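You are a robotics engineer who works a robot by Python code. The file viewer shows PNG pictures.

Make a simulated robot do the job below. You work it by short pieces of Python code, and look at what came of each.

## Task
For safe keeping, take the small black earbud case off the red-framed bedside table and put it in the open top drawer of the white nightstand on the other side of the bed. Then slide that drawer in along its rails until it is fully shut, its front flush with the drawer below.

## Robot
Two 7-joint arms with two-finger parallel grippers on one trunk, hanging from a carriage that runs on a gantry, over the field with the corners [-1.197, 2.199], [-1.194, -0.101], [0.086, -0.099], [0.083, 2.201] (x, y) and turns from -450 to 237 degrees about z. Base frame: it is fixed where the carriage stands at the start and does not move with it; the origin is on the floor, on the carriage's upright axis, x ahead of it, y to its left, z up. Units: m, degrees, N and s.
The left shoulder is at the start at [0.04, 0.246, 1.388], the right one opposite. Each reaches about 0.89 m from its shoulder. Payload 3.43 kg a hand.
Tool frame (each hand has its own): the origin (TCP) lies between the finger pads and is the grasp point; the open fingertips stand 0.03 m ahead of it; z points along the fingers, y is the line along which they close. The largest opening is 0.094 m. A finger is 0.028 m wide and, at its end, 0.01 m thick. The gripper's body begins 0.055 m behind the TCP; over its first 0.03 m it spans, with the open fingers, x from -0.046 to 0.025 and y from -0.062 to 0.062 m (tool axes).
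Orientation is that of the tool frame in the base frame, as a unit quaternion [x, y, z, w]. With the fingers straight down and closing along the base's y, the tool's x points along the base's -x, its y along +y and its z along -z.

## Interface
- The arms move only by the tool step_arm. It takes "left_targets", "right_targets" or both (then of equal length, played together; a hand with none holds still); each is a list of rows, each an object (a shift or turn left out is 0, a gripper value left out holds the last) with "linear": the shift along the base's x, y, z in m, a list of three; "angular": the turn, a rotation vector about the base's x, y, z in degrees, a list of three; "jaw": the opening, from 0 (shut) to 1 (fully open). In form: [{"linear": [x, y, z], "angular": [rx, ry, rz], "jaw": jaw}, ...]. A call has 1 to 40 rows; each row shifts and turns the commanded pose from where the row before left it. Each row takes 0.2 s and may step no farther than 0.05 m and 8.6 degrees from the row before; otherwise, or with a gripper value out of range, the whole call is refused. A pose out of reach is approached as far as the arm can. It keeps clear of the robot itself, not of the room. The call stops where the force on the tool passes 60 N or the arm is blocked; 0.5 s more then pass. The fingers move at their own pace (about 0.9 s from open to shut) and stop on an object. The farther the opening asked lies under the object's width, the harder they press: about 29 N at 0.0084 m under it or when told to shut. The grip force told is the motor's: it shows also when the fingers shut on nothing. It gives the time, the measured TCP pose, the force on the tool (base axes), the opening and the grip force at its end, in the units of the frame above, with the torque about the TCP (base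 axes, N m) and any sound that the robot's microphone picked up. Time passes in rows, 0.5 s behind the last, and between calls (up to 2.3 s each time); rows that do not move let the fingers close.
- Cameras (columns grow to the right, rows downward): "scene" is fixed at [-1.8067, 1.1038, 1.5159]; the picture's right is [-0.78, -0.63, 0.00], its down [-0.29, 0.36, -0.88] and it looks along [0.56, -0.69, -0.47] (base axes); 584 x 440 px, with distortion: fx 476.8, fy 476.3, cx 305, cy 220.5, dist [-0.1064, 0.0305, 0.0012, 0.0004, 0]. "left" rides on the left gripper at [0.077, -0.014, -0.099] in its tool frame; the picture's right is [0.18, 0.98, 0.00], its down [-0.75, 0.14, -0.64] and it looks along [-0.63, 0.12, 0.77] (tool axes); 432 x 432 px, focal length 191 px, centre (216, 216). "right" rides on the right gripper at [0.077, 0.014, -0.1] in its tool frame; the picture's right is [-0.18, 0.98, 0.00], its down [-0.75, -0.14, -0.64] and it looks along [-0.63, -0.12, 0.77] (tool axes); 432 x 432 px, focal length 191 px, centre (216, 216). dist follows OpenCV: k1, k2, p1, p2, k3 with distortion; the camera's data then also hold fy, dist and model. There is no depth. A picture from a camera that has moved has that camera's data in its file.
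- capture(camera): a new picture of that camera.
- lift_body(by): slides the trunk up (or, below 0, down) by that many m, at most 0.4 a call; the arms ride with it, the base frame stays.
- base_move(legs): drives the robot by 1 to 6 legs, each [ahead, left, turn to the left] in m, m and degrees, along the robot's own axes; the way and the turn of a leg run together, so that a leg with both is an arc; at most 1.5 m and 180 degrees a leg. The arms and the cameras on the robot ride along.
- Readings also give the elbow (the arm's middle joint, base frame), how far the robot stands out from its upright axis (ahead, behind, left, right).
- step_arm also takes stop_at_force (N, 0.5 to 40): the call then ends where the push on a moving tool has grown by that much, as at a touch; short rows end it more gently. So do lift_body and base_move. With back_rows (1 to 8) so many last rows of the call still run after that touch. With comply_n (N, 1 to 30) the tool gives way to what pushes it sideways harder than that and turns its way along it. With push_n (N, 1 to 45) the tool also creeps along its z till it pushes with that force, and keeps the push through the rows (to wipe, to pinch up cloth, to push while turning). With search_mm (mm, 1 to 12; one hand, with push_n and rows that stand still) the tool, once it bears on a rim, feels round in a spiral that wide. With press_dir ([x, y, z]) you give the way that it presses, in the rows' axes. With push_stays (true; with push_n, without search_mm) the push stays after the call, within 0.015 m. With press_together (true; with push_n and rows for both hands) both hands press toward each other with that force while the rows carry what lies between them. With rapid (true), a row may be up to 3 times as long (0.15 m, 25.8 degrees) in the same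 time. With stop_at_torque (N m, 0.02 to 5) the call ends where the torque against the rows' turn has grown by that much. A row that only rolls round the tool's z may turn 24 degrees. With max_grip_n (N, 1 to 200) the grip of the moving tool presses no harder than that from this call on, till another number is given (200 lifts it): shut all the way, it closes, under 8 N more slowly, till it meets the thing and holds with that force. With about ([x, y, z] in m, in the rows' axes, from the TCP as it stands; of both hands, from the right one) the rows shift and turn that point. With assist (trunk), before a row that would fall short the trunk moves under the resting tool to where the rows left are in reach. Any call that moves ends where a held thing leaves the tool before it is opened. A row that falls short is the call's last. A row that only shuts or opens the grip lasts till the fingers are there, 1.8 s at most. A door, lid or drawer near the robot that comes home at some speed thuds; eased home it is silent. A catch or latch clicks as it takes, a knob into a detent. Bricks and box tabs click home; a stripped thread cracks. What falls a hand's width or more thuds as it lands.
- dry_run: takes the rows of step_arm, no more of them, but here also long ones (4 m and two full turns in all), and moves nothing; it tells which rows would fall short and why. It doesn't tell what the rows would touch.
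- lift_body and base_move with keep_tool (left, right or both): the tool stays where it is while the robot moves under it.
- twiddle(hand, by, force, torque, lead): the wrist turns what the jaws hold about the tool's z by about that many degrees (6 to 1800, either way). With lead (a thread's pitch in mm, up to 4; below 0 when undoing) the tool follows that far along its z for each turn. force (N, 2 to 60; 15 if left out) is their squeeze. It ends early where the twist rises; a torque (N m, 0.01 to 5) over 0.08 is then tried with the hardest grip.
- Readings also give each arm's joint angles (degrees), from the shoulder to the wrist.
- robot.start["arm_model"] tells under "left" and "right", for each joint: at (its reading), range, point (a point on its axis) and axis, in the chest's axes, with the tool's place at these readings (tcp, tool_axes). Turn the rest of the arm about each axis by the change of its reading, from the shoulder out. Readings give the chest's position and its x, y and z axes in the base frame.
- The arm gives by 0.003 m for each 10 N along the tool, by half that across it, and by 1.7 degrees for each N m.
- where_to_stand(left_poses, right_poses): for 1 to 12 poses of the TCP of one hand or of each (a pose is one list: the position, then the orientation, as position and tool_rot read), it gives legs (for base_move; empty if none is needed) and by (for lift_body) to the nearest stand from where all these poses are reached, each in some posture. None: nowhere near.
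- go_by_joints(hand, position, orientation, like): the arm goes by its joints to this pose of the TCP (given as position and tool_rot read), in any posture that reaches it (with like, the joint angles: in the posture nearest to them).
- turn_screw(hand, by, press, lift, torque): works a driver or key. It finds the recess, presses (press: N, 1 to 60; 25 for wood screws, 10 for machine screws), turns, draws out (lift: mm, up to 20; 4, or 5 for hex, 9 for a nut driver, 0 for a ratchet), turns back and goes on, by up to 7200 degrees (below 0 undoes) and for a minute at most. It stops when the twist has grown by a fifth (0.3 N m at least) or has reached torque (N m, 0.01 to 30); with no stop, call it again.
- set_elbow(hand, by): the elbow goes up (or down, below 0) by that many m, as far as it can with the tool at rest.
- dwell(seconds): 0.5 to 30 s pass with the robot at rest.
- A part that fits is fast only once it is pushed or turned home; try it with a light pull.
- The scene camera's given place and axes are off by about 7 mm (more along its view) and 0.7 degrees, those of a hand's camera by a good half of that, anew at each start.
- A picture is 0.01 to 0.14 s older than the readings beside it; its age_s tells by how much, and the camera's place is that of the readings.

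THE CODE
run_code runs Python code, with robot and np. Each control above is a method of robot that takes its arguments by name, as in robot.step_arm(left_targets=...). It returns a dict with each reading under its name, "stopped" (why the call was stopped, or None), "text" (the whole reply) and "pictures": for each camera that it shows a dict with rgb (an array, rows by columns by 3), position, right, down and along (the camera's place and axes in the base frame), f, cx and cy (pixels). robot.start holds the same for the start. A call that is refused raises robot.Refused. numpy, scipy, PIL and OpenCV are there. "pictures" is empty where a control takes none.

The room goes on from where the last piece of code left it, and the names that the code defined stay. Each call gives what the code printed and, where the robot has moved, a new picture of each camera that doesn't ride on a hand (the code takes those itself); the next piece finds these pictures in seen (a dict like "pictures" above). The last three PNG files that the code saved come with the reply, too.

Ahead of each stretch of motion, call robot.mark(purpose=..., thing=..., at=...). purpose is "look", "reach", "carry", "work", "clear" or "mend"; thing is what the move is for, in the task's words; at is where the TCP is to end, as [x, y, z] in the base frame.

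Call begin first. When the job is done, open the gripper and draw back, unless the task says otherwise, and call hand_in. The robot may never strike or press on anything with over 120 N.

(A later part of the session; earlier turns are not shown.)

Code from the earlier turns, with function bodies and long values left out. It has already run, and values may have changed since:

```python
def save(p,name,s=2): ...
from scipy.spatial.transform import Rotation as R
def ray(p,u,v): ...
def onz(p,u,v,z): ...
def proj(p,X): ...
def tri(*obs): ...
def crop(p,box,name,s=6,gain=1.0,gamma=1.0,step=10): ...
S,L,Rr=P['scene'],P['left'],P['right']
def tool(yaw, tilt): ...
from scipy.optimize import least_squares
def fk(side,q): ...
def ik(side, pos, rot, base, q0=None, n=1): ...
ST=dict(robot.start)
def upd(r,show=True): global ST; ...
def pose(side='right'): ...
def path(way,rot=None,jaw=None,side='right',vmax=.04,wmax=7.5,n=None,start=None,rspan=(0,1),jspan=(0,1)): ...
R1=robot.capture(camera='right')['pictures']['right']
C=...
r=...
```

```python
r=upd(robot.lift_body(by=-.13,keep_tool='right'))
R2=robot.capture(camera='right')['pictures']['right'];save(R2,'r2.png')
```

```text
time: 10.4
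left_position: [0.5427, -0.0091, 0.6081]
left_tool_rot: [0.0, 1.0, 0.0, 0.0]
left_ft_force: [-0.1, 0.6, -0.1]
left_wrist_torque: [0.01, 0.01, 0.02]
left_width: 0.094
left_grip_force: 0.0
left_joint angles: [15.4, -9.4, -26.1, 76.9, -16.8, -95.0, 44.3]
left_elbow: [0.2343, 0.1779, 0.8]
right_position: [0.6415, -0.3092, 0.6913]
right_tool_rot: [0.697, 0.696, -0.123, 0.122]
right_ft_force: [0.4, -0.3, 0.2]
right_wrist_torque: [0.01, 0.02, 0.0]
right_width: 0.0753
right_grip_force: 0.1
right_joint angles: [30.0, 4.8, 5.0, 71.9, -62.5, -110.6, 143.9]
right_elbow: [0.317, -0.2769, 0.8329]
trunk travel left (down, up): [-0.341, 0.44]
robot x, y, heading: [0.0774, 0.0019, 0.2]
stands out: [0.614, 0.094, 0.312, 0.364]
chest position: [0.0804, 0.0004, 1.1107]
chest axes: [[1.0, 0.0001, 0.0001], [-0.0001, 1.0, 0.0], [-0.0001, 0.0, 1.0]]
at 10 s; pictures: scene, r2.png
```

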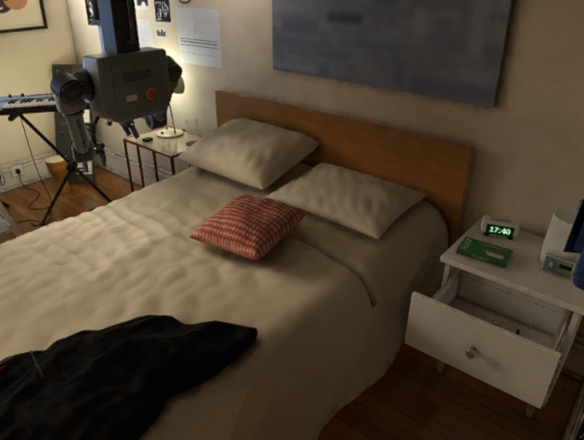

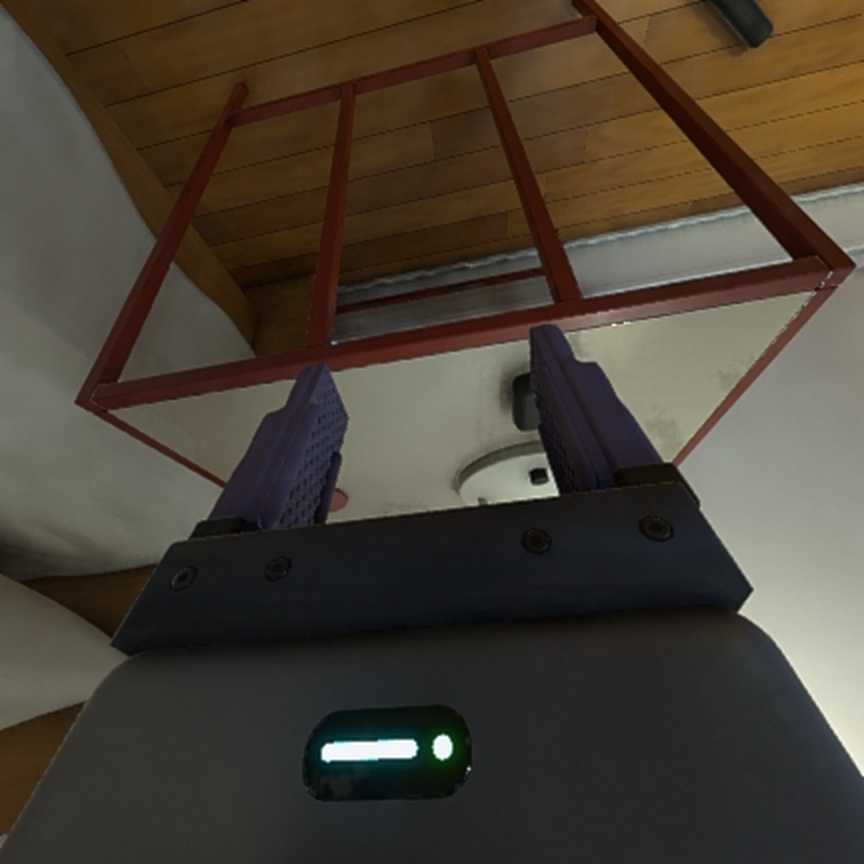

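```python
crop(R2,(240,160,300,260),'a.png',9,gamma=.7)
print('near inner corner',tri((R1,83,139.5),(R2,53,204)),'far inner',tri((R1,354,81),(R2,409,145)))
print('switch',tri((R1,256.3,179.3),(R2,269,238)))
print(proj(R2,[.6907,-.4304,.6035]),proj(R2,[.6908,-.4748,.6035]))
G=tool(-89.3,20)
rows=path([[.695,-.395,.68],[.706,-.429,.656]],G,vmax=.03)
print(len(rows),robot.dry_run(right_targets=rows+[{'linear':[0,-.014,-.038]}])['text'])
```

```text
near inner corner (array([ 0.3838, -0.3971,  0.5822]), [0.0007, 0.0007]) far inner (array([ 0.8606, -0.3914,  0.5889]), [0.0011, 0.0011])
switch (array([ 0.7065, -0.5582,  0.6137]), [0.0005, 0.0005])
[261.6844 197.2294] [260.8707 213.1018]
6 every row is in reach
at 10 s; pictures: scene, a.png
```

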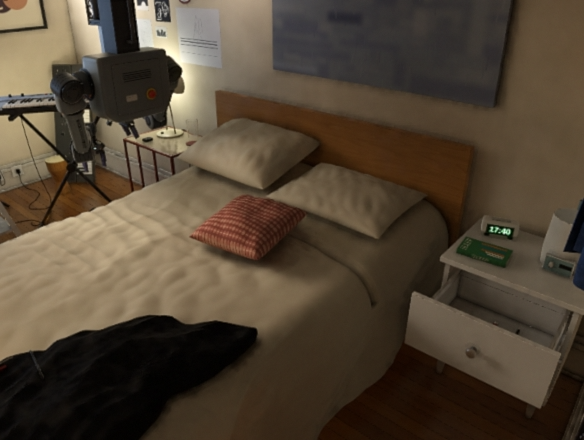

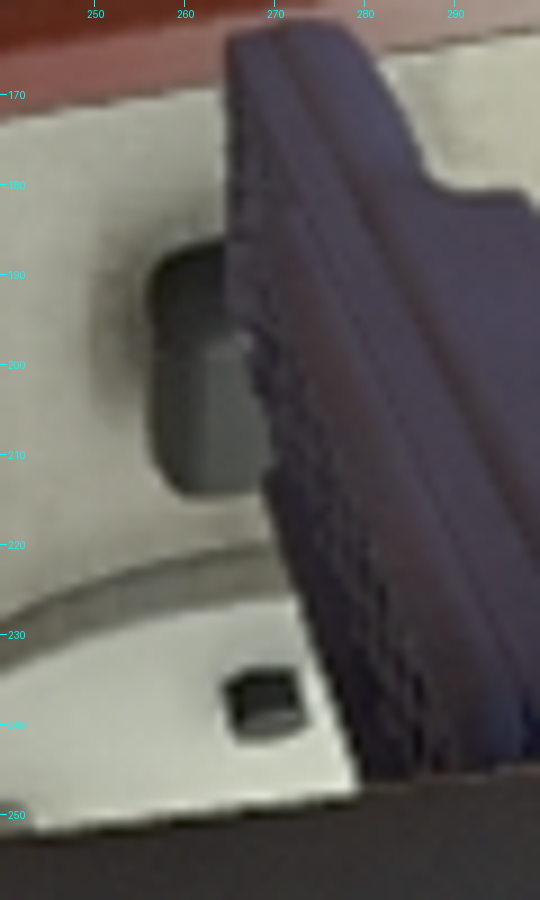

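```python
upd(robot.step_arm(right_targets=rows))
R3=robot.capture(camera='right')['pictures']['right'];save(R3,'r3.png')
crop(R3,(150,100,290,230),'a.png',6,gamma=.7)
for X in C: print(proj(R3,X))
```

```text
time: 12.2
left_position: [0.5424, -0.0091, 0.6078]
left_tool_rot: [0.0, 1.0, 0.0, 0.0]
left_ft_force: [0.7, 0.1, 0.6]
left_wrist_torque: [0.03, 0.0, 0.0]
left_width: 0.094
left_grip_force: 0.0
left_joint angles: [15.4, -9.5, -26.0, 77.3, -16.8, -95.5, 44.3]
left_elbow: [0.2346, 0.1743, 0.7935]
right_position: [0.7043, -0.4297, 0.654]
right_tool_rot: [0.693, 0.699, -0.124, 0.123]
right_ft_force: [0.4, 0.4, -0.2]
right_wrist_torque: [0.01, -0.02, -0.03]
right_width: 0.0753
right_grip_force: 0.1
right_joint angles: [45.6, 21.6, -15.0, 42.1, -45.6, -82.0, 130.6]
right_elbow: [0.3691, -0.3655, 0.9073]
right joints allow a turn about the tool's z of: [160.0, -360.0]
trunk travel left (down, up): [-0.341, 0.44]
robot x, y, heading: [0.0774, 0.0019, 0.2]
stands out: [0.679, 0.094, 0.312, 0.474]
chest position: [0.081, 0.0011, 1.1074]
chest axes: [[1.0, 0.0, -0.0001], [0.0, 1.0, 0.0001], [0.0001, -0.0001, 1.0]]
[195.7515 161.1842]
[232.6577 154.4572]
[237.5049 188.7988]
[207.4146 193.6289]
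at 12 s; pictures: scene, r3.png, a.png
```

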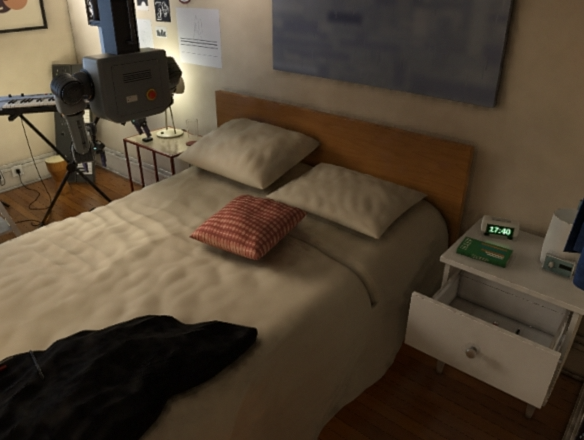

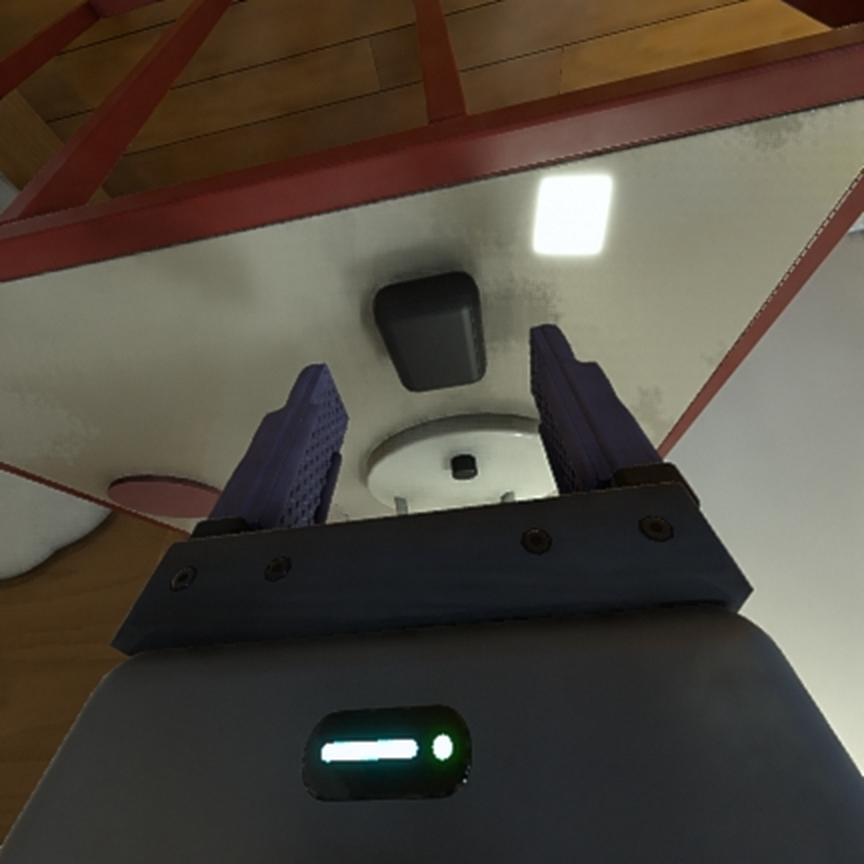

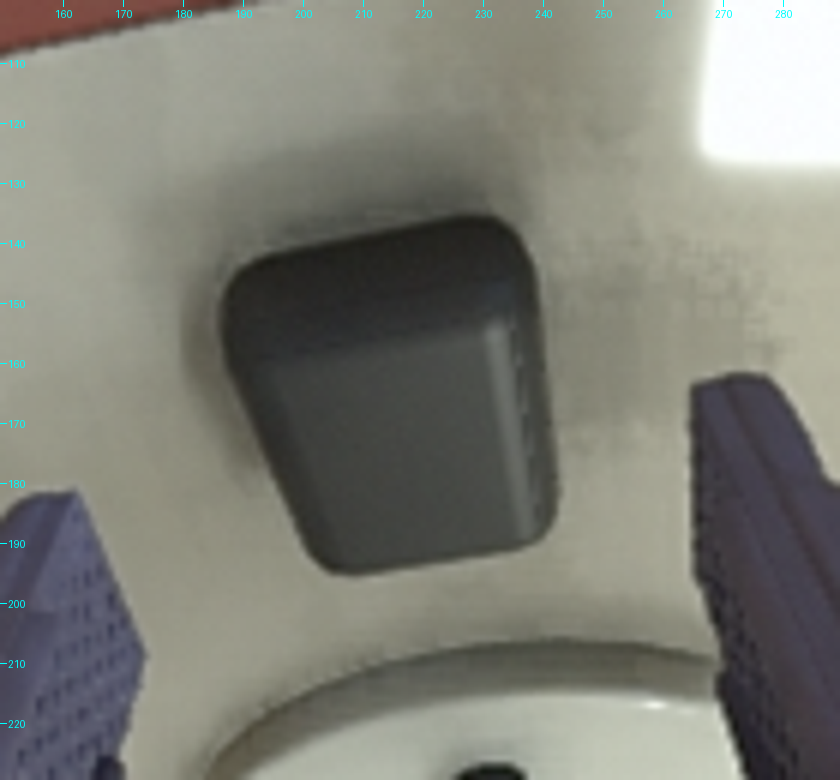

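```python
p,rt=pose()
for sx in (1,-1):
  for sy in (-1,1): print(sx,sy,proj(R3,p+rt.apply([sx*.013,sy*.0377,.03])))
rows=path([[.7055,-.4435,.6185]],vmax=.014)
r=upd(robot.step_arm(right_targets=rows,stop_at_force=5))
if r['stopped'] is None:
    r=upd(robot.step_arm(right_targets=[{'jaw':0}],max_grip_n=22))
R4=robot.capture(camera='right')['pictures']['right'];save(R4,'r4.png')
```

```text
1 -1 [164.7737 180.7212]
1 1 [264.311  163.4832]
-1 -1 [175.5774 207.2815]
-1 1 [265.1519 193.4214]
time: 14.2
left_position: [0.5426, -0.0092, 0.6078]
left_tool_rot: [0.0, 1.0, 0.0, 0.0]
left_ft_force: [-0.5, 0.4, -0.1]
left_wrist_torque: [-0.02, 0.0, 0.01]
left_width: 0.094
left_grip_force: 0.1
left_joint angles: [15.4, -9.5, -26.0, 77.3, -16.8, -95.5, 44.3]
left_elbow: [0.2346, 0.1743, 0.7935]
right_position: [0.7055, -0.4434, 0.619]
right_tool_rot: [0.691, 0.702, -0.123, 0.122]
right_ft_force: [0.7, 0.2, -0.8]
right_wrist_torque: [0.01, 0.02, 0.03]
right_width: 0.0753
right_grip_force: 0.0
right_joint angles: [47.9, 21.6, -21.2, 32.9, -36.9, -73.3, 124.2]
right_elbow: [0.3784, -0.3598, 0.9155]
right joints allow a turn about the tool's z of: [140.0, -310.0]
trunk travel left (down, up): [-0.341, 0.44]
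robot x, y, heading: [0.0774, 0.0019, 0.2]
stands out: [0.679, 0.094, 0.312, 0.476]
chest position: [0.0811, 0.001, 1.1074]
chest axes: [[1.0, 0.0001, 0.0], [-0.0001, 1.0, 0.0], [0.0, 0.0, 1.0]]
time: 15.9
left_position: [0.5426, -0.0092, 0.6078]
left_tool_rot: [0.0, 1.0, 0.0, 0.0]
left_ft_force: [-0.5, 0.6, -0.2]
left_mean force: [-0.15, 0.17, -0.19]
left_wrist_torque: [0.03, 0.01, 0.0]
left_width: 0.094
left_grip_force: 0.0
left_joint angles: [15.4, -9.5, -26.0, 77.3, -16.8, -95.5, 44.3]
left_elbow: [0.2346, 0.1743, 0.7935]
right_position: [0.7058, -0.4434, 0.6191]
right_tool_rot: [0.691, 0.702, -0.123, 0.122]
right_ft_force: [0.3, 0.7, 0.2]
right_mean force: [0.09, -0.21, 0.05]
right_wrist_torque: [0.04, 0.04, -0.01]
right_width: 0.0441
right_grip_force: 19.7
right_joint angles: [47.9, 21.6, -21.3, 32.9, -36.9, -73.3, 124.2]
right_elbow: [0.3784, -0.3598, 0.9155]
right joints allow a turn about the tool's z of: [140.0, -310.0]
trunk travel left (down, up): [-0.341, 0.44]
robot x, y, heading: [0.0774, 0.0019, 0.2]
stands out: [0.68, 0.094, 0.312, 0.476]
chest position: [0.0811, 0.001, 1.1074]
chest axes: [[1.0, 0.0001, 0.0], [-0.0001, 1.0, 0.0], [0.0, 0.0, 1.0]]
at 16 s; pictures: scene, r4.png
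```

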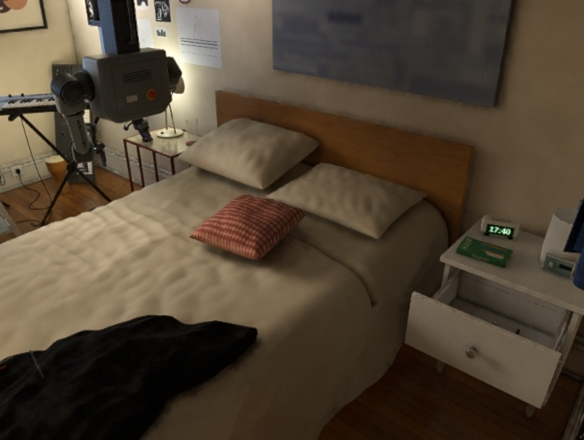

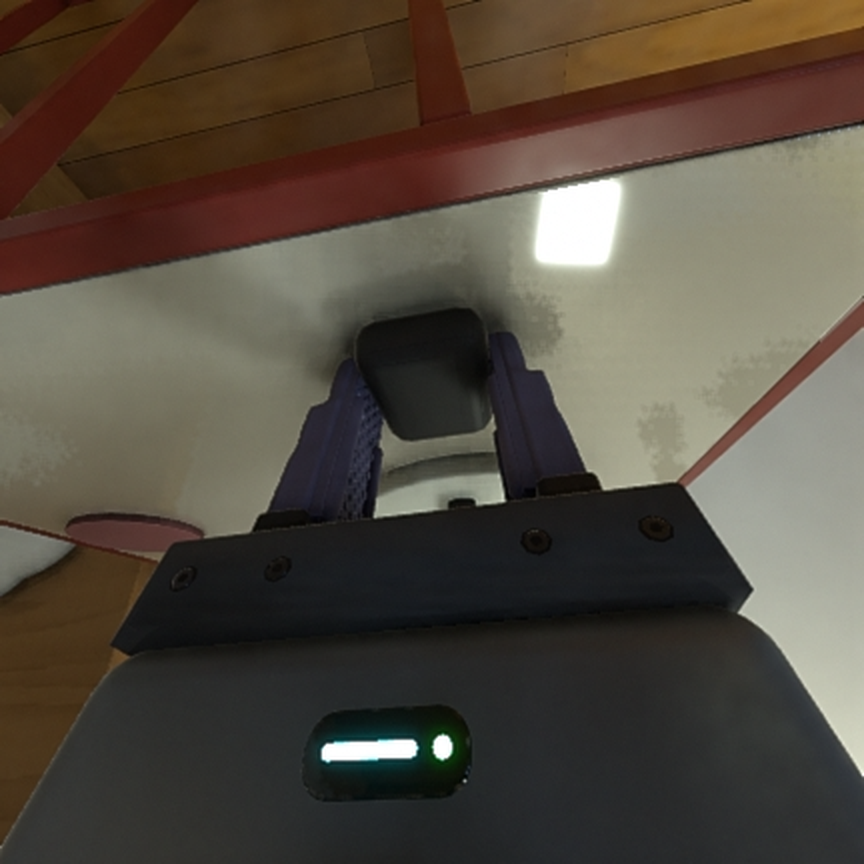

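```python
kn=[([.706,-.452,.595],(147,139)),([.379,-.385,.582],(171.5,156.5)),([.872,-.38,.585],(124,139)),([.7065,-.558,.61],(161.7,132.4)),([.2804,-.368,.7965],(174.5,122.3)),([.6407,-.319,.812],(128.8,111))]
def rotcam(p,w):
    q=dict(p);M=R.from_rotvec(w)
    for k in('right','down','along'):q[k]=M.apply(p[k])
    return q
print([ (proj(S,X)-uv).round(1) for X,uv in kn])
s=least_squares(lambda w:np.r_[np.concatenate([proj(rotcam(S,w),X)-uv for X,uv in kn]),w*100],np.zeros(3));print(np.degrees(s.x),s.fun.round(1))
S2=rotcam(S,s.x)
print('legs',onz(S2,439,373,0),onz(S2,529,417,0))
for z in [.5,.53,.56,.59]:
    print(z,'front top',onz(S2,412,291.5,z),onz(S2,560,353.5,z),'top',onz(S2,439.5,256,z),onz(S2,583,307,z))
B=(-1.17,.16,-90,1.13)
q0=ST['right_joint angles']
for nm,X,rt in [('carry',[-1.5,-.26,.69],tool(-180,20)),('place',[-1.5,-.26,.43],tool(-180,20)),('push0',[-1.5,-.1,.46],tool(-90,50)),('push1',[-1.5,-.37,.46],tool(-90,50))]:
    q,e,pts=ik('right',X,rt,B,q0=q0);print(nm,q,e,pts[3],pts[5])
for X,rt in [([.42,.17,.76],tool(0,50)),([.45,.15,.78],tool(0,45))]:
    q,e,pts=ik('left',X,rt,(.08,0,0,1.11));print('left',q,e,pts[3],pts[5])
```

```text
[array([1.9, 2.5]), array([0.8, 1.3]), array([0.4, 1.9]), array([1. , 2.6]), array([1.6, 2.6]), array([1.8, 2.5])]
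[ 0.2033  0.1852 -0.1299] [ 0.6  0.3 -0.3 -0.9 -0.9 -0.3 -0.2  0.4  0.4  0.3  0.4  0.2  0.4  0.3
 -0.2]
legs [-1.3326 -0.3887  0.    ] [-1.7178 -0.3902  0.    ]
0.5 front top [-1.2408 -0.1979  0.5   ] [-1.7513 -0.1966  0.5   ] top [-1.2149 -0.4799  0.5   ] [-1.7585 -0.4887  0.5   ]
0.53 front top [-1.2575 -0.1594  0.53  ] [-1.7529 -0.1582  0.53  ] top [-1.2324 -0.4331  0.53  ] [-1.7599 -0.4417  0.53  ]
0.56 front top [-1.2742 -0.121   0.56  ] [-1.7546 -0.1198  0.56  ] top [-1.2499 -0.3863  0.56  ] [-1.7613 -0.3947  0.56  ]
0.59 front top [-1.2909 -0.0826  0.59  ] [-1.7562 -0.0814  0.59  ] top [-1.2673 -0.3396  0.59  ] [-1.7628 -0.3477  0.59  ]
carry [   1.    9.    2.  107.  -32. -110.  118.] 0.0 [-1.4734  0.0837  0.7966] [-1.435  -0.2601  0.8685]
place [ 15.  21. -36.  55. -21. -65. 139.] 0.0 [-1.5229  0.0111  0.8259] [-1.435  -0.26    0.6085]
push0 [-10.  46. -71.  80.  46. -14.  57.] 0.0 [-1.6395  0.1553  0.8758] [-1.4999  0.0455  0.5822]
push1 [ 22.  33. -72.  53.  18. -13.  70.] 0.0 [-1.5744 -0.0015  0.8544] [-1.4999 -0.2245  0.5822]
left [ 31.  47. -69. 141. -81. -93. 157.] 0.0 [0.2575 0.4758 0.8999] [0.2744 0.17   0.8821]
left [ 19.  49. -54. 141. -38. -86. 105.] 0.0 [0.2158 0.4833 0.8856] [0.3156 0.15   0.9143]
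at 16 s; pictures: none, as the robot has not moved
```

```python
ql=np.array([10,0,-15,105,0,-95,25.]);a,b,pts=fk('left',ql);c=np.array(ST['chest position'])
print(a+c,b,pts[3]+c)
lt,lr=a+c,R.from_matrix(b)
rr=path([[.70,-.425,.668],[.61,-.36,.675],[.50,-.33,.67]],tool(-90,20),vmax=.04)
lrw=path([lt],lr,side='left',n=len(rr))
print(len(rr),robot.dry_run(right_targets=rr,left_targets=lrw)['text'])
print(np.array([r['linear'] for r in rr]))
```

```text
[0.6022 0.1382 0.7224] [[-0.9294 -0.1522  0.3361]
 [-0.1773  0.9831 -0.0449]
 [-0.3236 -0.1013 -0.9407]] [0.2096 0.2391 0.779 ]
11 every row is in reach
[[-0.0006  0.0046  0.0191]
 [-0.0025  0.0073  0.0219]
 [-0.0053  0.0109  0.0091]
 [-0.0177  0.0175  0.0029]
 [-0.0294  0.0213  0.002 ]
 [-0.0325  0.0184  0.0009]
 [-0.0285  0.0116 -0.0001]
 [-0.0274  0.0093 -0.0008]
 [-0.025   0.0066 -0.0012]
 [-0.021   0.004  -0.0015]
 [-0.0159  0.002  -0.0014]]
at 16 s; pictures: scene
```

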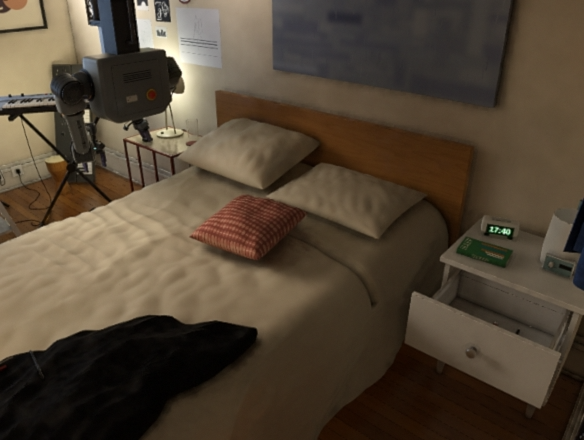

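```python
ql=np.array([6,0,-12,122,0,-97,20.]);a,b,pts=fk('left',ql)
print(a+c,pts[3]+c)
lt,lr=a+c,R.from_matrix(b)
lrw=path([lt],lr,side='left',n=len(rr))
t=robot.dry_run(right_targets=rr,left_targets=lrw)['text'];print(t)
if 'every row is in reach' in t and 'fall' not in t:
    robot.mark(purpose='carry',thing='small black earbud case',at=[-1.51,-.26,.43])
    upd(robot.step_arm(right_targets=rr,left_targets=lrw))
    R5=robot.capture(camera='right')['pictures']['right'];save(R5,'r5.png')
```

```text
[0.58   0.1569 0.8076] [0.1869 0.2407 0.7737]
every row is in reach
time: 18.6
left_position: [0.5804, 0.1565, 0.8069]
left_tool_rot: [-0.065, 0.962, -0.061, 0.258]
left_ft_force: [-0.4, 0.0, 1.0]
left_wrist_torque: [0.0, -0.02, 0.0]
left_width: 0.094
left_grip_force: 0.0
left_joint angles: [5.8, -5.6, -5.1, 121.4, -18.7, -97.4, 30.0]
left_elbow: [0.1848, 0.2113, 0.7747]
right_position: [0.5, -0.3287, 0.6699]
right_tool_rot: [0.696, 0.696, -0.124, 0.125]
right_ft_force: [-0.4, 0.5, -0.5]
right_wrist_torque: [-0.02, -0.02, 0.0]
right_width: 0.0441
right_grip_force: 19.7
right_joint angles: [3.8, 1.0, 12.1, 105.0, -55.1, -114.1, 129.7]
right_elbow: [0.1744, -0.2553, 0.7746]
left joints allow a turn about the tool's z of: [40.0, -190.0]
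right joints allow a turn about the tool's z of: [100.0, -80.0]
trunk travel left (down, up): [-0.341, 0.44]
robot x, y, heading: [0.0773, 0.0019, 0.2]
stands out: [0.532, 0.094, 0.309, 0.373]
chest position: [0.0808, 0.001, 1.1074]
chest axes: [[1.0, 0.0001, -0.0002], [-0.0001, 1.0, 0.0], [0.0002, 0.0, 1.0]]
at 19 s; pictures: scene, r5.png
```

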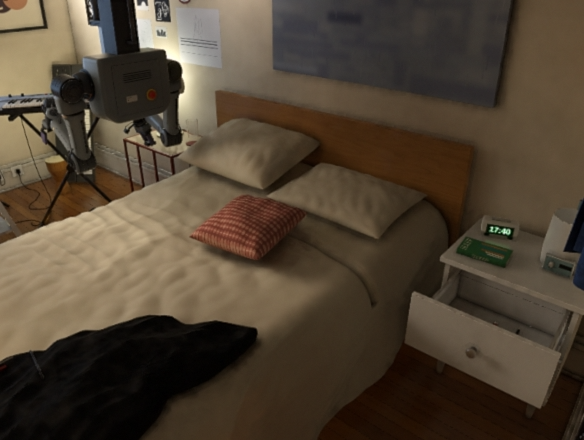

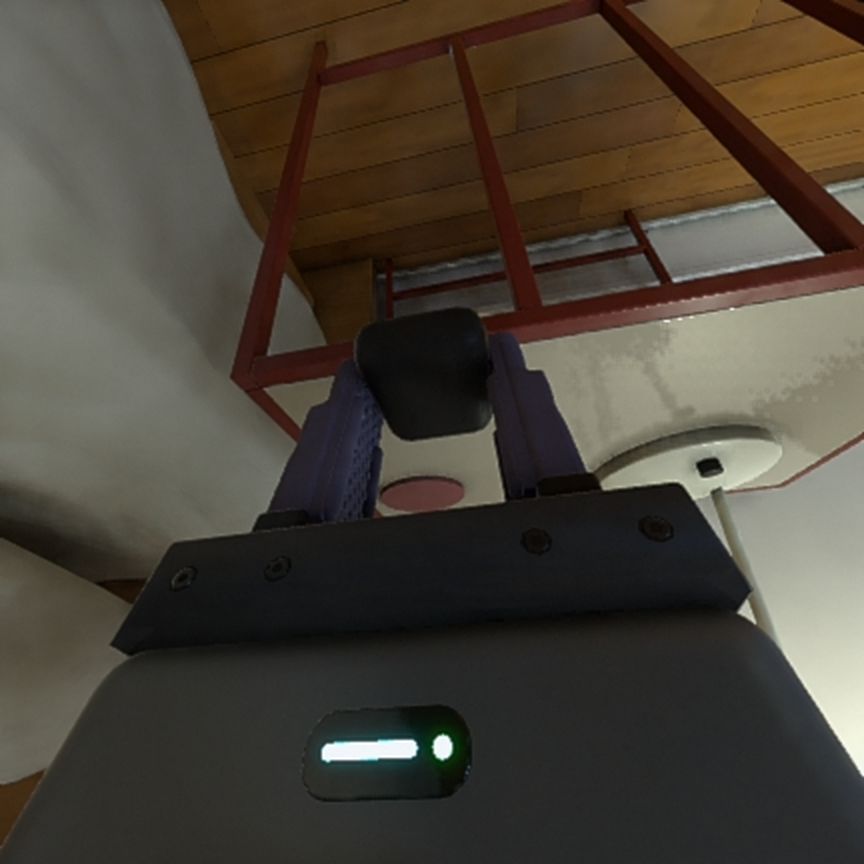

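```python
def leg(cur,goal):
    th=np.radians(goal[2]-cur[2]);d=np.array(goal[:2])-np.array(cur[:2])
    a=-np.radians(cur[2])-th/2;k=1 if abs(th)<1e-6 else (th/2)/np.sin(th/2)
    v=k*np.array([[np.cos(a),-np.sin(a)],[np.sin(a),np.cos(a)]])@d
    return [float(v[0]),float(v[1]),float(goal[2]-cur[2])]
upd(robot.lift_body(by=.22),False)
print(ST['right_position'],ST['stopped'])
lg=leg(ST['robot x, y, heading'],(-.55,.25,-45));print(lg)
upd(robot.base_move(legs=[lg]))
R6=robot.capture(camera='right')['pictures']['right'];save(R6,'r6.png')
```

```text
[0.5002, -0.3293, 0.8898] None
[-0.6924197612964949, -0.009959953638411349, -45.2]
time: 25.9
left_position: [-0.0883, 0.0039, 1.0268]
left_tool_rot: [0.317, 0.911, -0.158, 0.213]
left_ft_force: [0.4, -0.7, -0.3]
left_wrist_torque: [0.0, 0.02, 0.02]
left_width: 0.094
left_grip_force: 0.2
left_joint angles: [5.9, -6.2, -4.4, 121.3, -20.8, -97.6, 31.2]
left_elbow: [-0.3262, 0.3259, 0.9957]
right_position: [-0.4943, -0.2732, 0.8891]
right_tool_rot: [0.913, 0.369, -0.162, 0.067]
right_ft_force: [-0.2, -0.4, -1.6]
right_wrist_torque: [0.02, 0.0, 0.0]
right_width: 0.0441
right_grip_force: 19.7
right_joint angles: [3.9, 0.8, 12.3, 105.0, -55.4, -114.3, 129.7]
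right_elbow: [-0.6657, 0.0107, 0.994]
trunk travel left (down, up): [-0.56, 0.221]
robot x, y, heading: [-0.5437, 0.2562, -46.2]
stands out: [0.532, 0.094, 0.309, 0.373]
chest position: [-0.5476, 0.2576, 1.3263]
chest axes: [[0.6922, -0.7217, -0.0002], [0.7217, 0.6922, 0.0], [0.0002, -0.0002, 1.0]]
at 26 s; pictures: scene, r6.png
```

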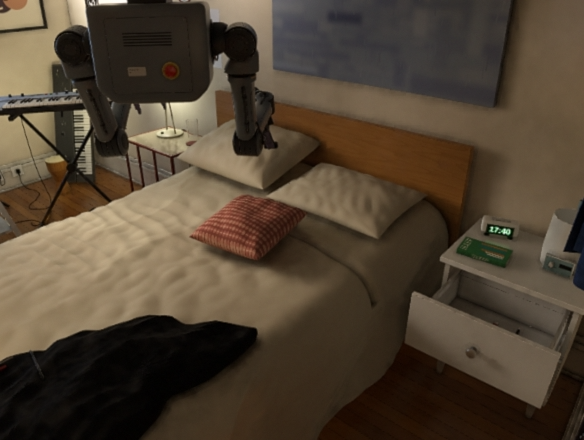

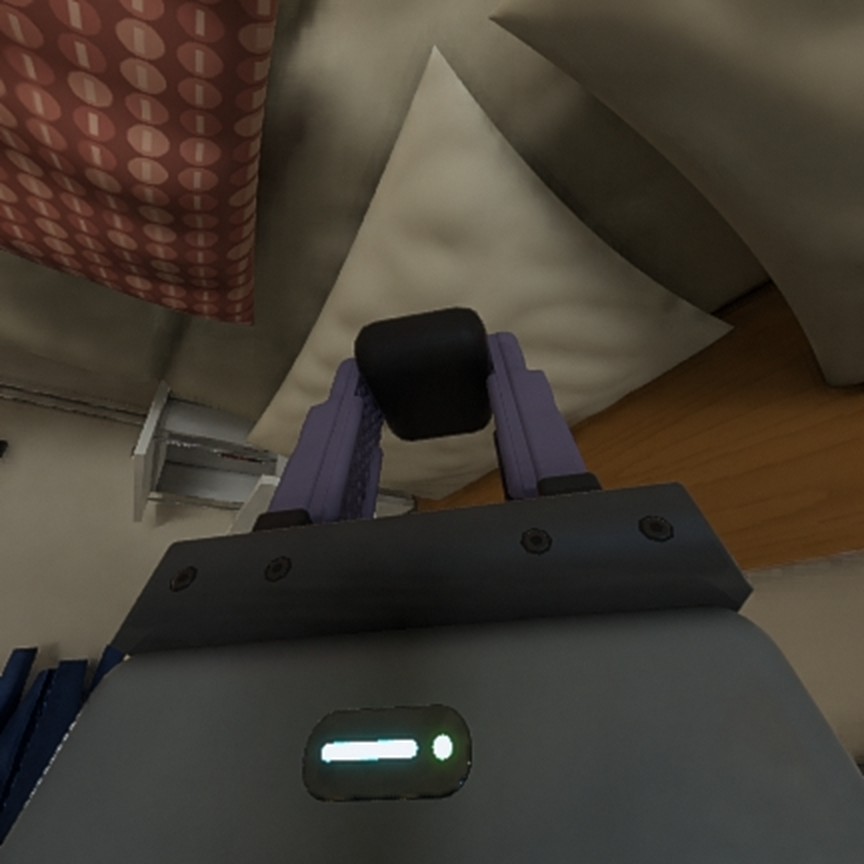

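```python
crop(R6,(50,180,160,280),'a.png',8,gamma=.7)
crop(R6,(0,300,110,432),'b.png',6,gamma=.6)
crop(S,(520,150,584,330),'c.png',5,gamma=.6)
print('front TL',tri((S2,412,291.5),(R6,67,228)),'front TR',tri((S2,560,353.5),(R6,68,260)))
print('front BL',tri((S2,404.5,342),(R6,81,191)))
```

```text
front TL (array([-1.2823, -0.1128,  0.5747]), [0.007, 0.007]) front TR (array([-1.7559, -0.1209,  0.5651]), [0.0048, 0.0048])
front BL (array([-1.2935, -0.1039,  0.3741]), [0.0184, 0.0184])
at 26 s; pictures: a.png, b.png, c.png
```

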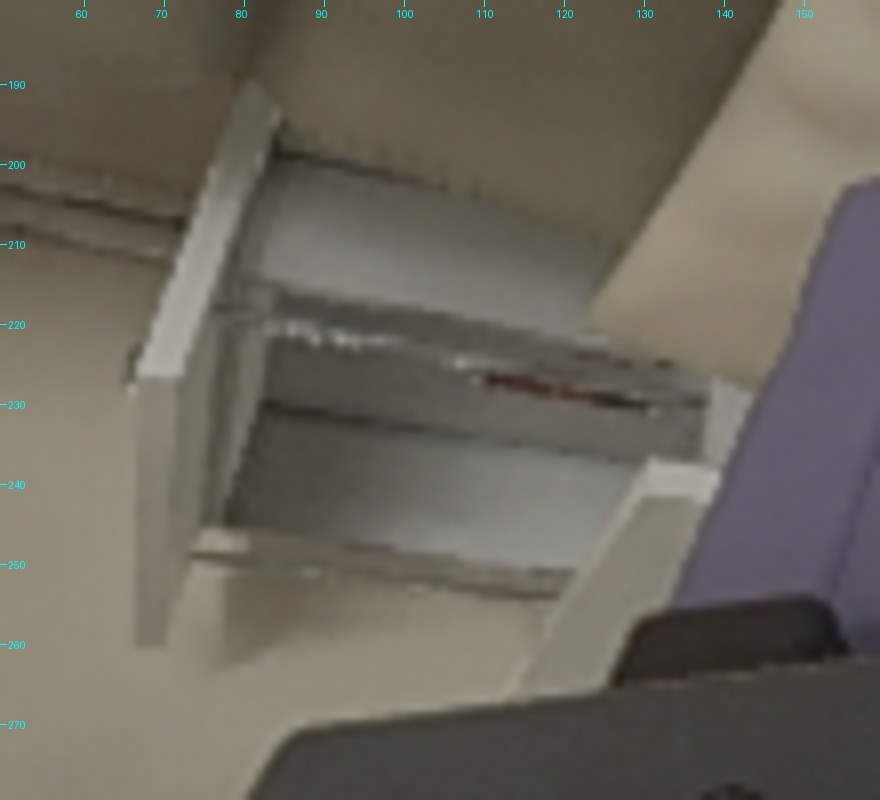

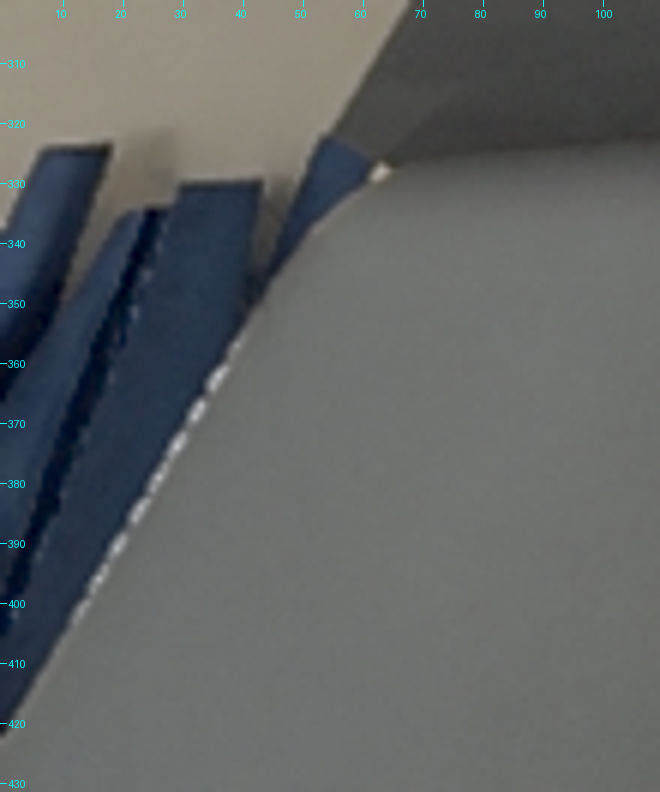

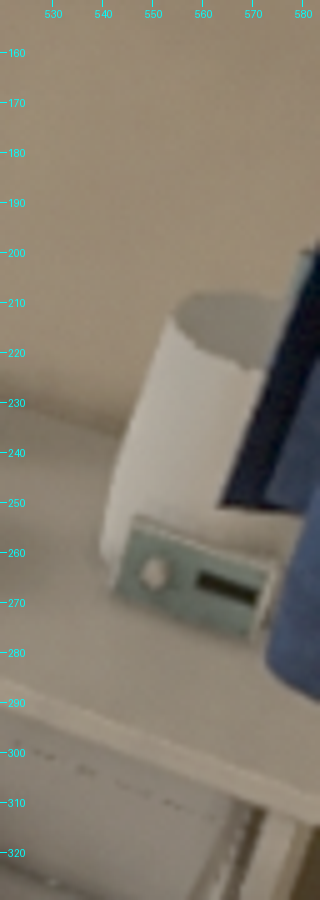

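```python
lg=leg(ST['robot x, y, heading'],(-1.16,.165,-90));print(lg)
upd(robot.base_move(legs=[lg]))
R7=robot.capture(camera='right')['pictures']['right'];save(R7,'r7.png')
L7=robot.capture(camera='left')['pictures']['left'];save(L7,'l7.png')
```

```text
[-0.1488518003913007, -0.6208493507128517, -43.8]
time: 29.6
left_position: [-1.0043, -0.3343, 1.0266]
left_tool_rot: [0.632, 0.728, -0.225, 0.14]
left_ft_force: [-0.6, -0.2, 0.2]
left_wrist_torque: [-0.03, 0.0, -0.02]
left_width: 0.094
left_grip_force: 0.0
left_joint angles: [5.9, -6.2, -4.4, 121.3, -20.8, -97.6, 31.3]
left_elbow: [-0.9566, 0.0587, 0.994]
right_position: [-1.4897, -0.2575, 0.889]
right_tool_rot: [0.984, 0.002, -0.176, 0.002]
right_ft_force: [-0.2, 0.0, -0.5]
right_wrist_torque: [0.03, 0.01, 0.0]
right_width: 0.0441
right_grip_force: 19.8
right_joint angles: [3.9, 0.7, 12.3, 105.0, -55.4, -114.3, 129.7]
right_elbow: [-1.4246, 0.0682, 0.9901]
trunk travel left (down, up): [-0.56, 0.221]
robot x, y, heading: [-1.164, 0.1623, -89.6]
stands out: [0.533, 0.094, 0.31, 0.372]
chest position: [-1.1633, 0.1656, 1.3256]
chest axes: [[0.0047, -1.0, 0.0002], [1.0, 0.0047, 0.0005], [-0.0005, 0.0002, 1.0]]
at 30 s; pictures: scene, r7.png, l7.png
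```

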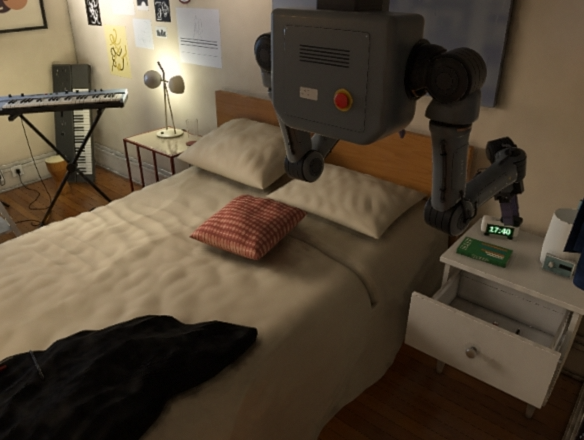

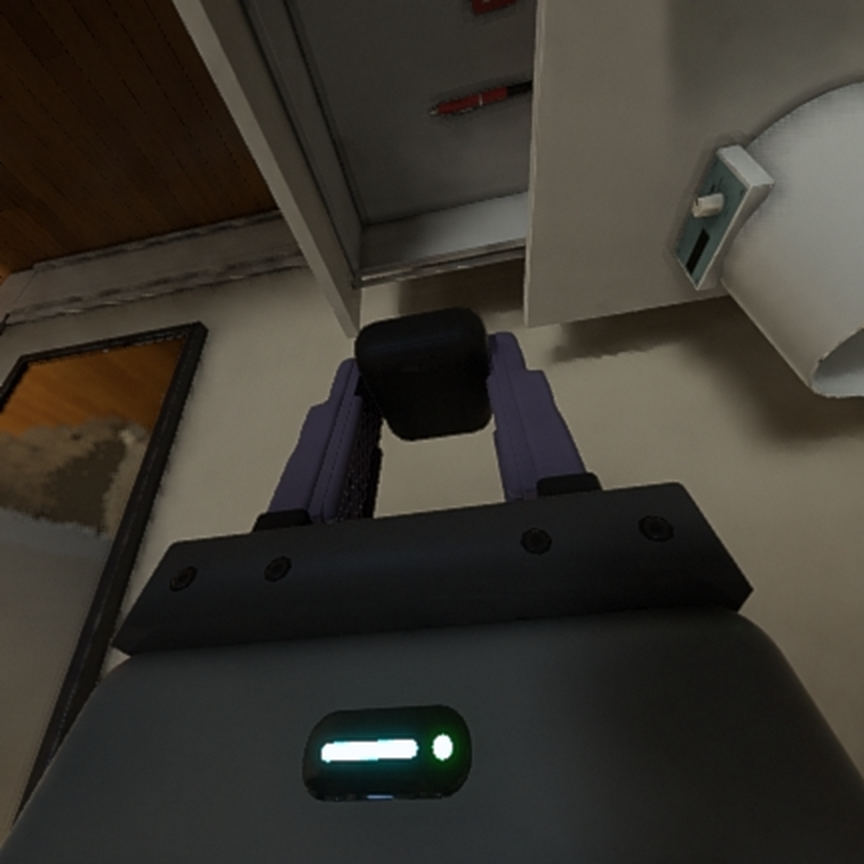

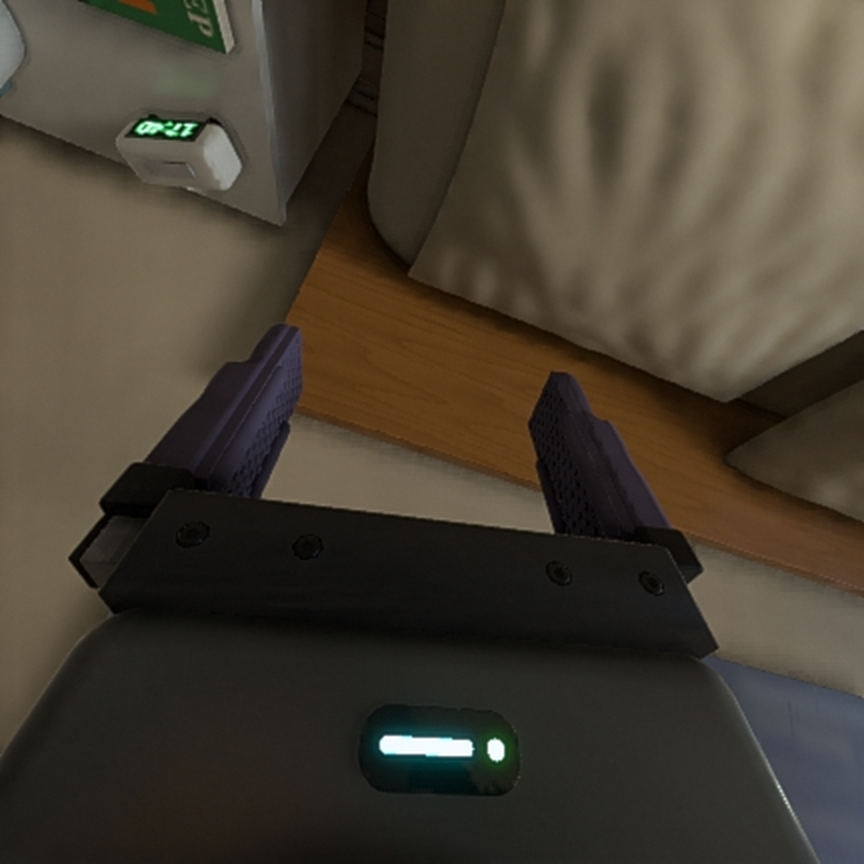

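```python
crop(R7,(80,0,290,180),'a.png',5,gamma=.6)
print('front TR outer',tri((S2,560,353.5),(R7,175,169),(R6,67,260)))
print('top FR corner',tri((R7,263,163),(R6,113,270)) )
print('pen tip',tri((R7,215,56),(R6,107,226.5)))
print('floor corner',tri((R7,182,112),(R6,83,230)))
for z in (.38,.40,.42):
    print(z,'corner',onz(R7,182,112,z),'pen',onz(R7,215,56,z),onz(R7,265,44,z),'red',onz(R7,237,7,z),onz(R7,257,1,z),'floor edge',onz(R7,262,96,z))
for z in (.57,.59,.61):
    print(z,'topedge',onz(R7,263,163,z),onz(R7,269,0,z),'front inner',onz(R7,179,166,z),onz(R7,101,0,z))
```

```text
front TR outer (array([-1.7566, -0.1163,  0.5676]), [0.0042, 0.0017, 0.0035])
top FR corner (array([-1.7558, -0.3582,  0.6036]), [0.006, 0.006])
pen tip (array([-1.5886, -0.2676,  0.3976]), [0.0019, 0.0019])
floor corner (array([-1.705 , -0.1501,  0.3949]), [0.0012, 0.0012])
0.38 corner [-1.7137 -0.1457  0.38  ] pen [-1.595  -0.2695  0.38  ] [-1.5947 -0.3913  0.38  ] red [-1.5213 -0.3293  0.38  ] [-1.5202 -0.371   0.38  ] floor edge [-1.7155 -0.3889  0.38  ]
0.4 corner [-1.7023 -0.15    0.4   ] pen [-1.5876 -0.2695  0.4   ] [-1.5874 -0.3871  0.4   ] red [-1.5165 -0.3273  0.4   ] [-1.5155 -0.3675  0.4   ] floor edge [-1.704  -0.3848  0.4   ]
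0.42 corner [-1.6908 -0.1543  0.42  ] pen [-1.5803 -0.2696  0.42  ] [-1.5801 -0.3829  0.42  ] red [-1.5117 -0.3252  0.42  ] [-1.5107 -0.364   0.42  ] floor edge [-1.6925 -0.3807  0.42  ]
0.57 topedge [-1.7907 -0.3599  0.57  ] [-1.4774 -0.3543  0.57  ] front inner [-1.7482 -0.1307  0.57  ] [-1.4364 -0.1304  0.57  ]
0.59 topedge [-1.7696 -0.3552  0.59  ] [-1.4725 -0.3499  0.59  ] front inner [-1.7293 -0.1379  0.59  ] [-1.4337 -0.1376  0.59  ]
0.61 topedge [-1.7486 -0.3506  0.61  ] [-1.4677 -0.3456  0.61  ] front inner [-1.7105 -0.1451  0.61  ] [-1.431  -0.1448  0.61  ]
at 30 s; pictures: a.png
```

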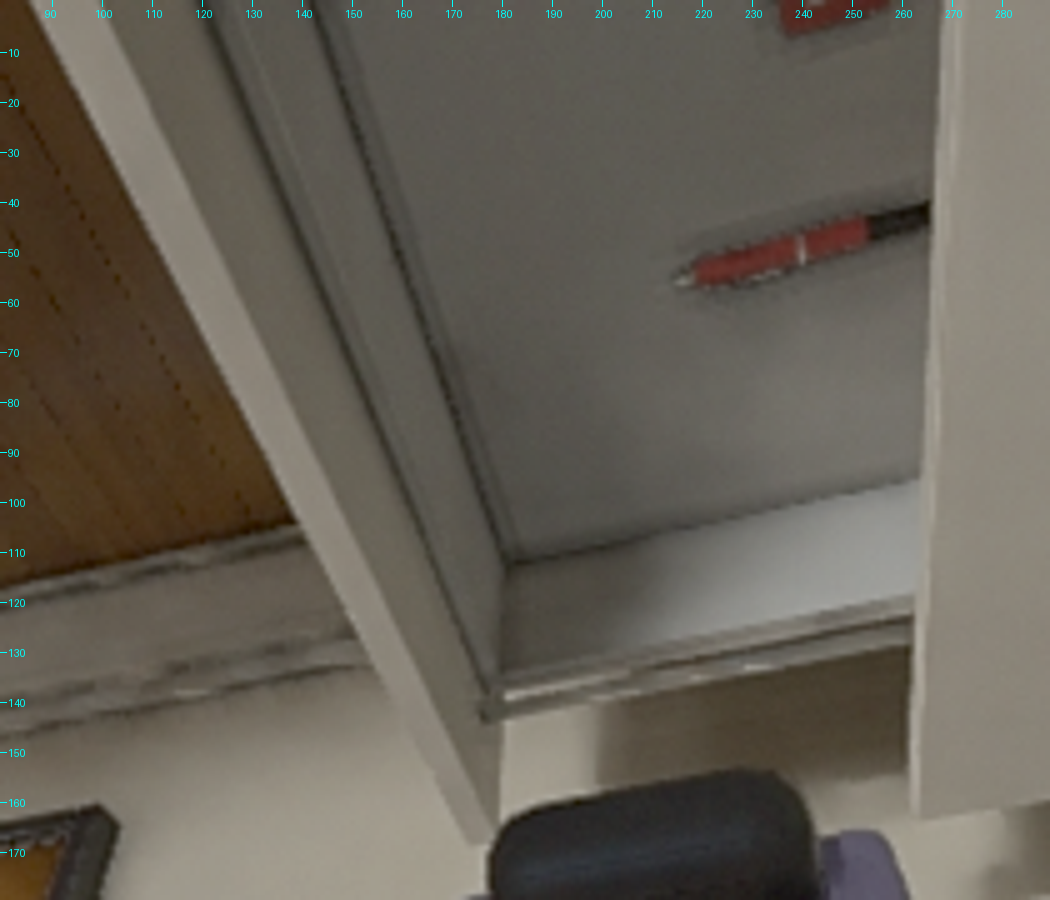

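```python
print('pillow corner',tri((L7,205,138),(S2,428,196)),'pillow c2',tri((R6,124,220),(S2,379,238)))
robot.mark(purpose='carry',thing='small black earbud case',at=[-1.52,-.24,.432])
upd(robot.lift_body(by=-.2))
R8=robot.capture(camera='right')['pictures']['right'];save(R8,'r8.png')
crop(R8,(60,0,330,240),'a.png',4,gamma=.6)
```

```text
pillow corner (array([-1.0364, -0.7127,  0.6304]), [0.0043, 0.0043]) pillow c2 (array([-1.0457, -0.2824,  0.6149]), [0.0046, 0.0046])
time: 32.6
left_position: [-1.0058, -0.3338, 0.8273]
left_tool_rot: [0.632, 0.728, -0.226, 0.139]
left_ft_force: [-0.1, 0.0, 0.3]
left_wrist_torque: [-0.02, 0.01, -0.05]
left_width: 0.094
left_grip_force: 0.1
left_joint angles: [5.9, -6.1, -4.5, 121.4, -20.5, -97.6, 31.0]
left_elbow: [-0.9579, 0.059, 0.7967]
right_position: [-1.4919, -0.2547, 0.6896]
right_tool_rot: [0.984, 0.002, -0.176, 0.002]
right_ft_force: [0.1, -0.6, -0.6]
right_wrist_torque: [-0.02, 0.0, 0.0]
right_width: 0.0441
right_grip_force: 20.1
right_joint angles: [4.0, 0.7, 12.4, 104.9, -55.5, -114.3, 129.7]
right_elbow: [-1.4217, 0.0676, 0.791]
trunk travel left (down, up): [-0.36, 0.421]
robot x, y, heading: [-1.1644, 0.1623, -89.6]
stands out: [0.532, 0.094, 0.309, 0.373]
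chest position: [-1.1656, 0.1661, 1.1277]
chest axes: [[0.0045, -1.0, 0.0], [1.0, 0.0045, -0.0001], [0.0001, 0.0, 1.0]]
at 33 s; pictures: scene, r8.png, a.png
```

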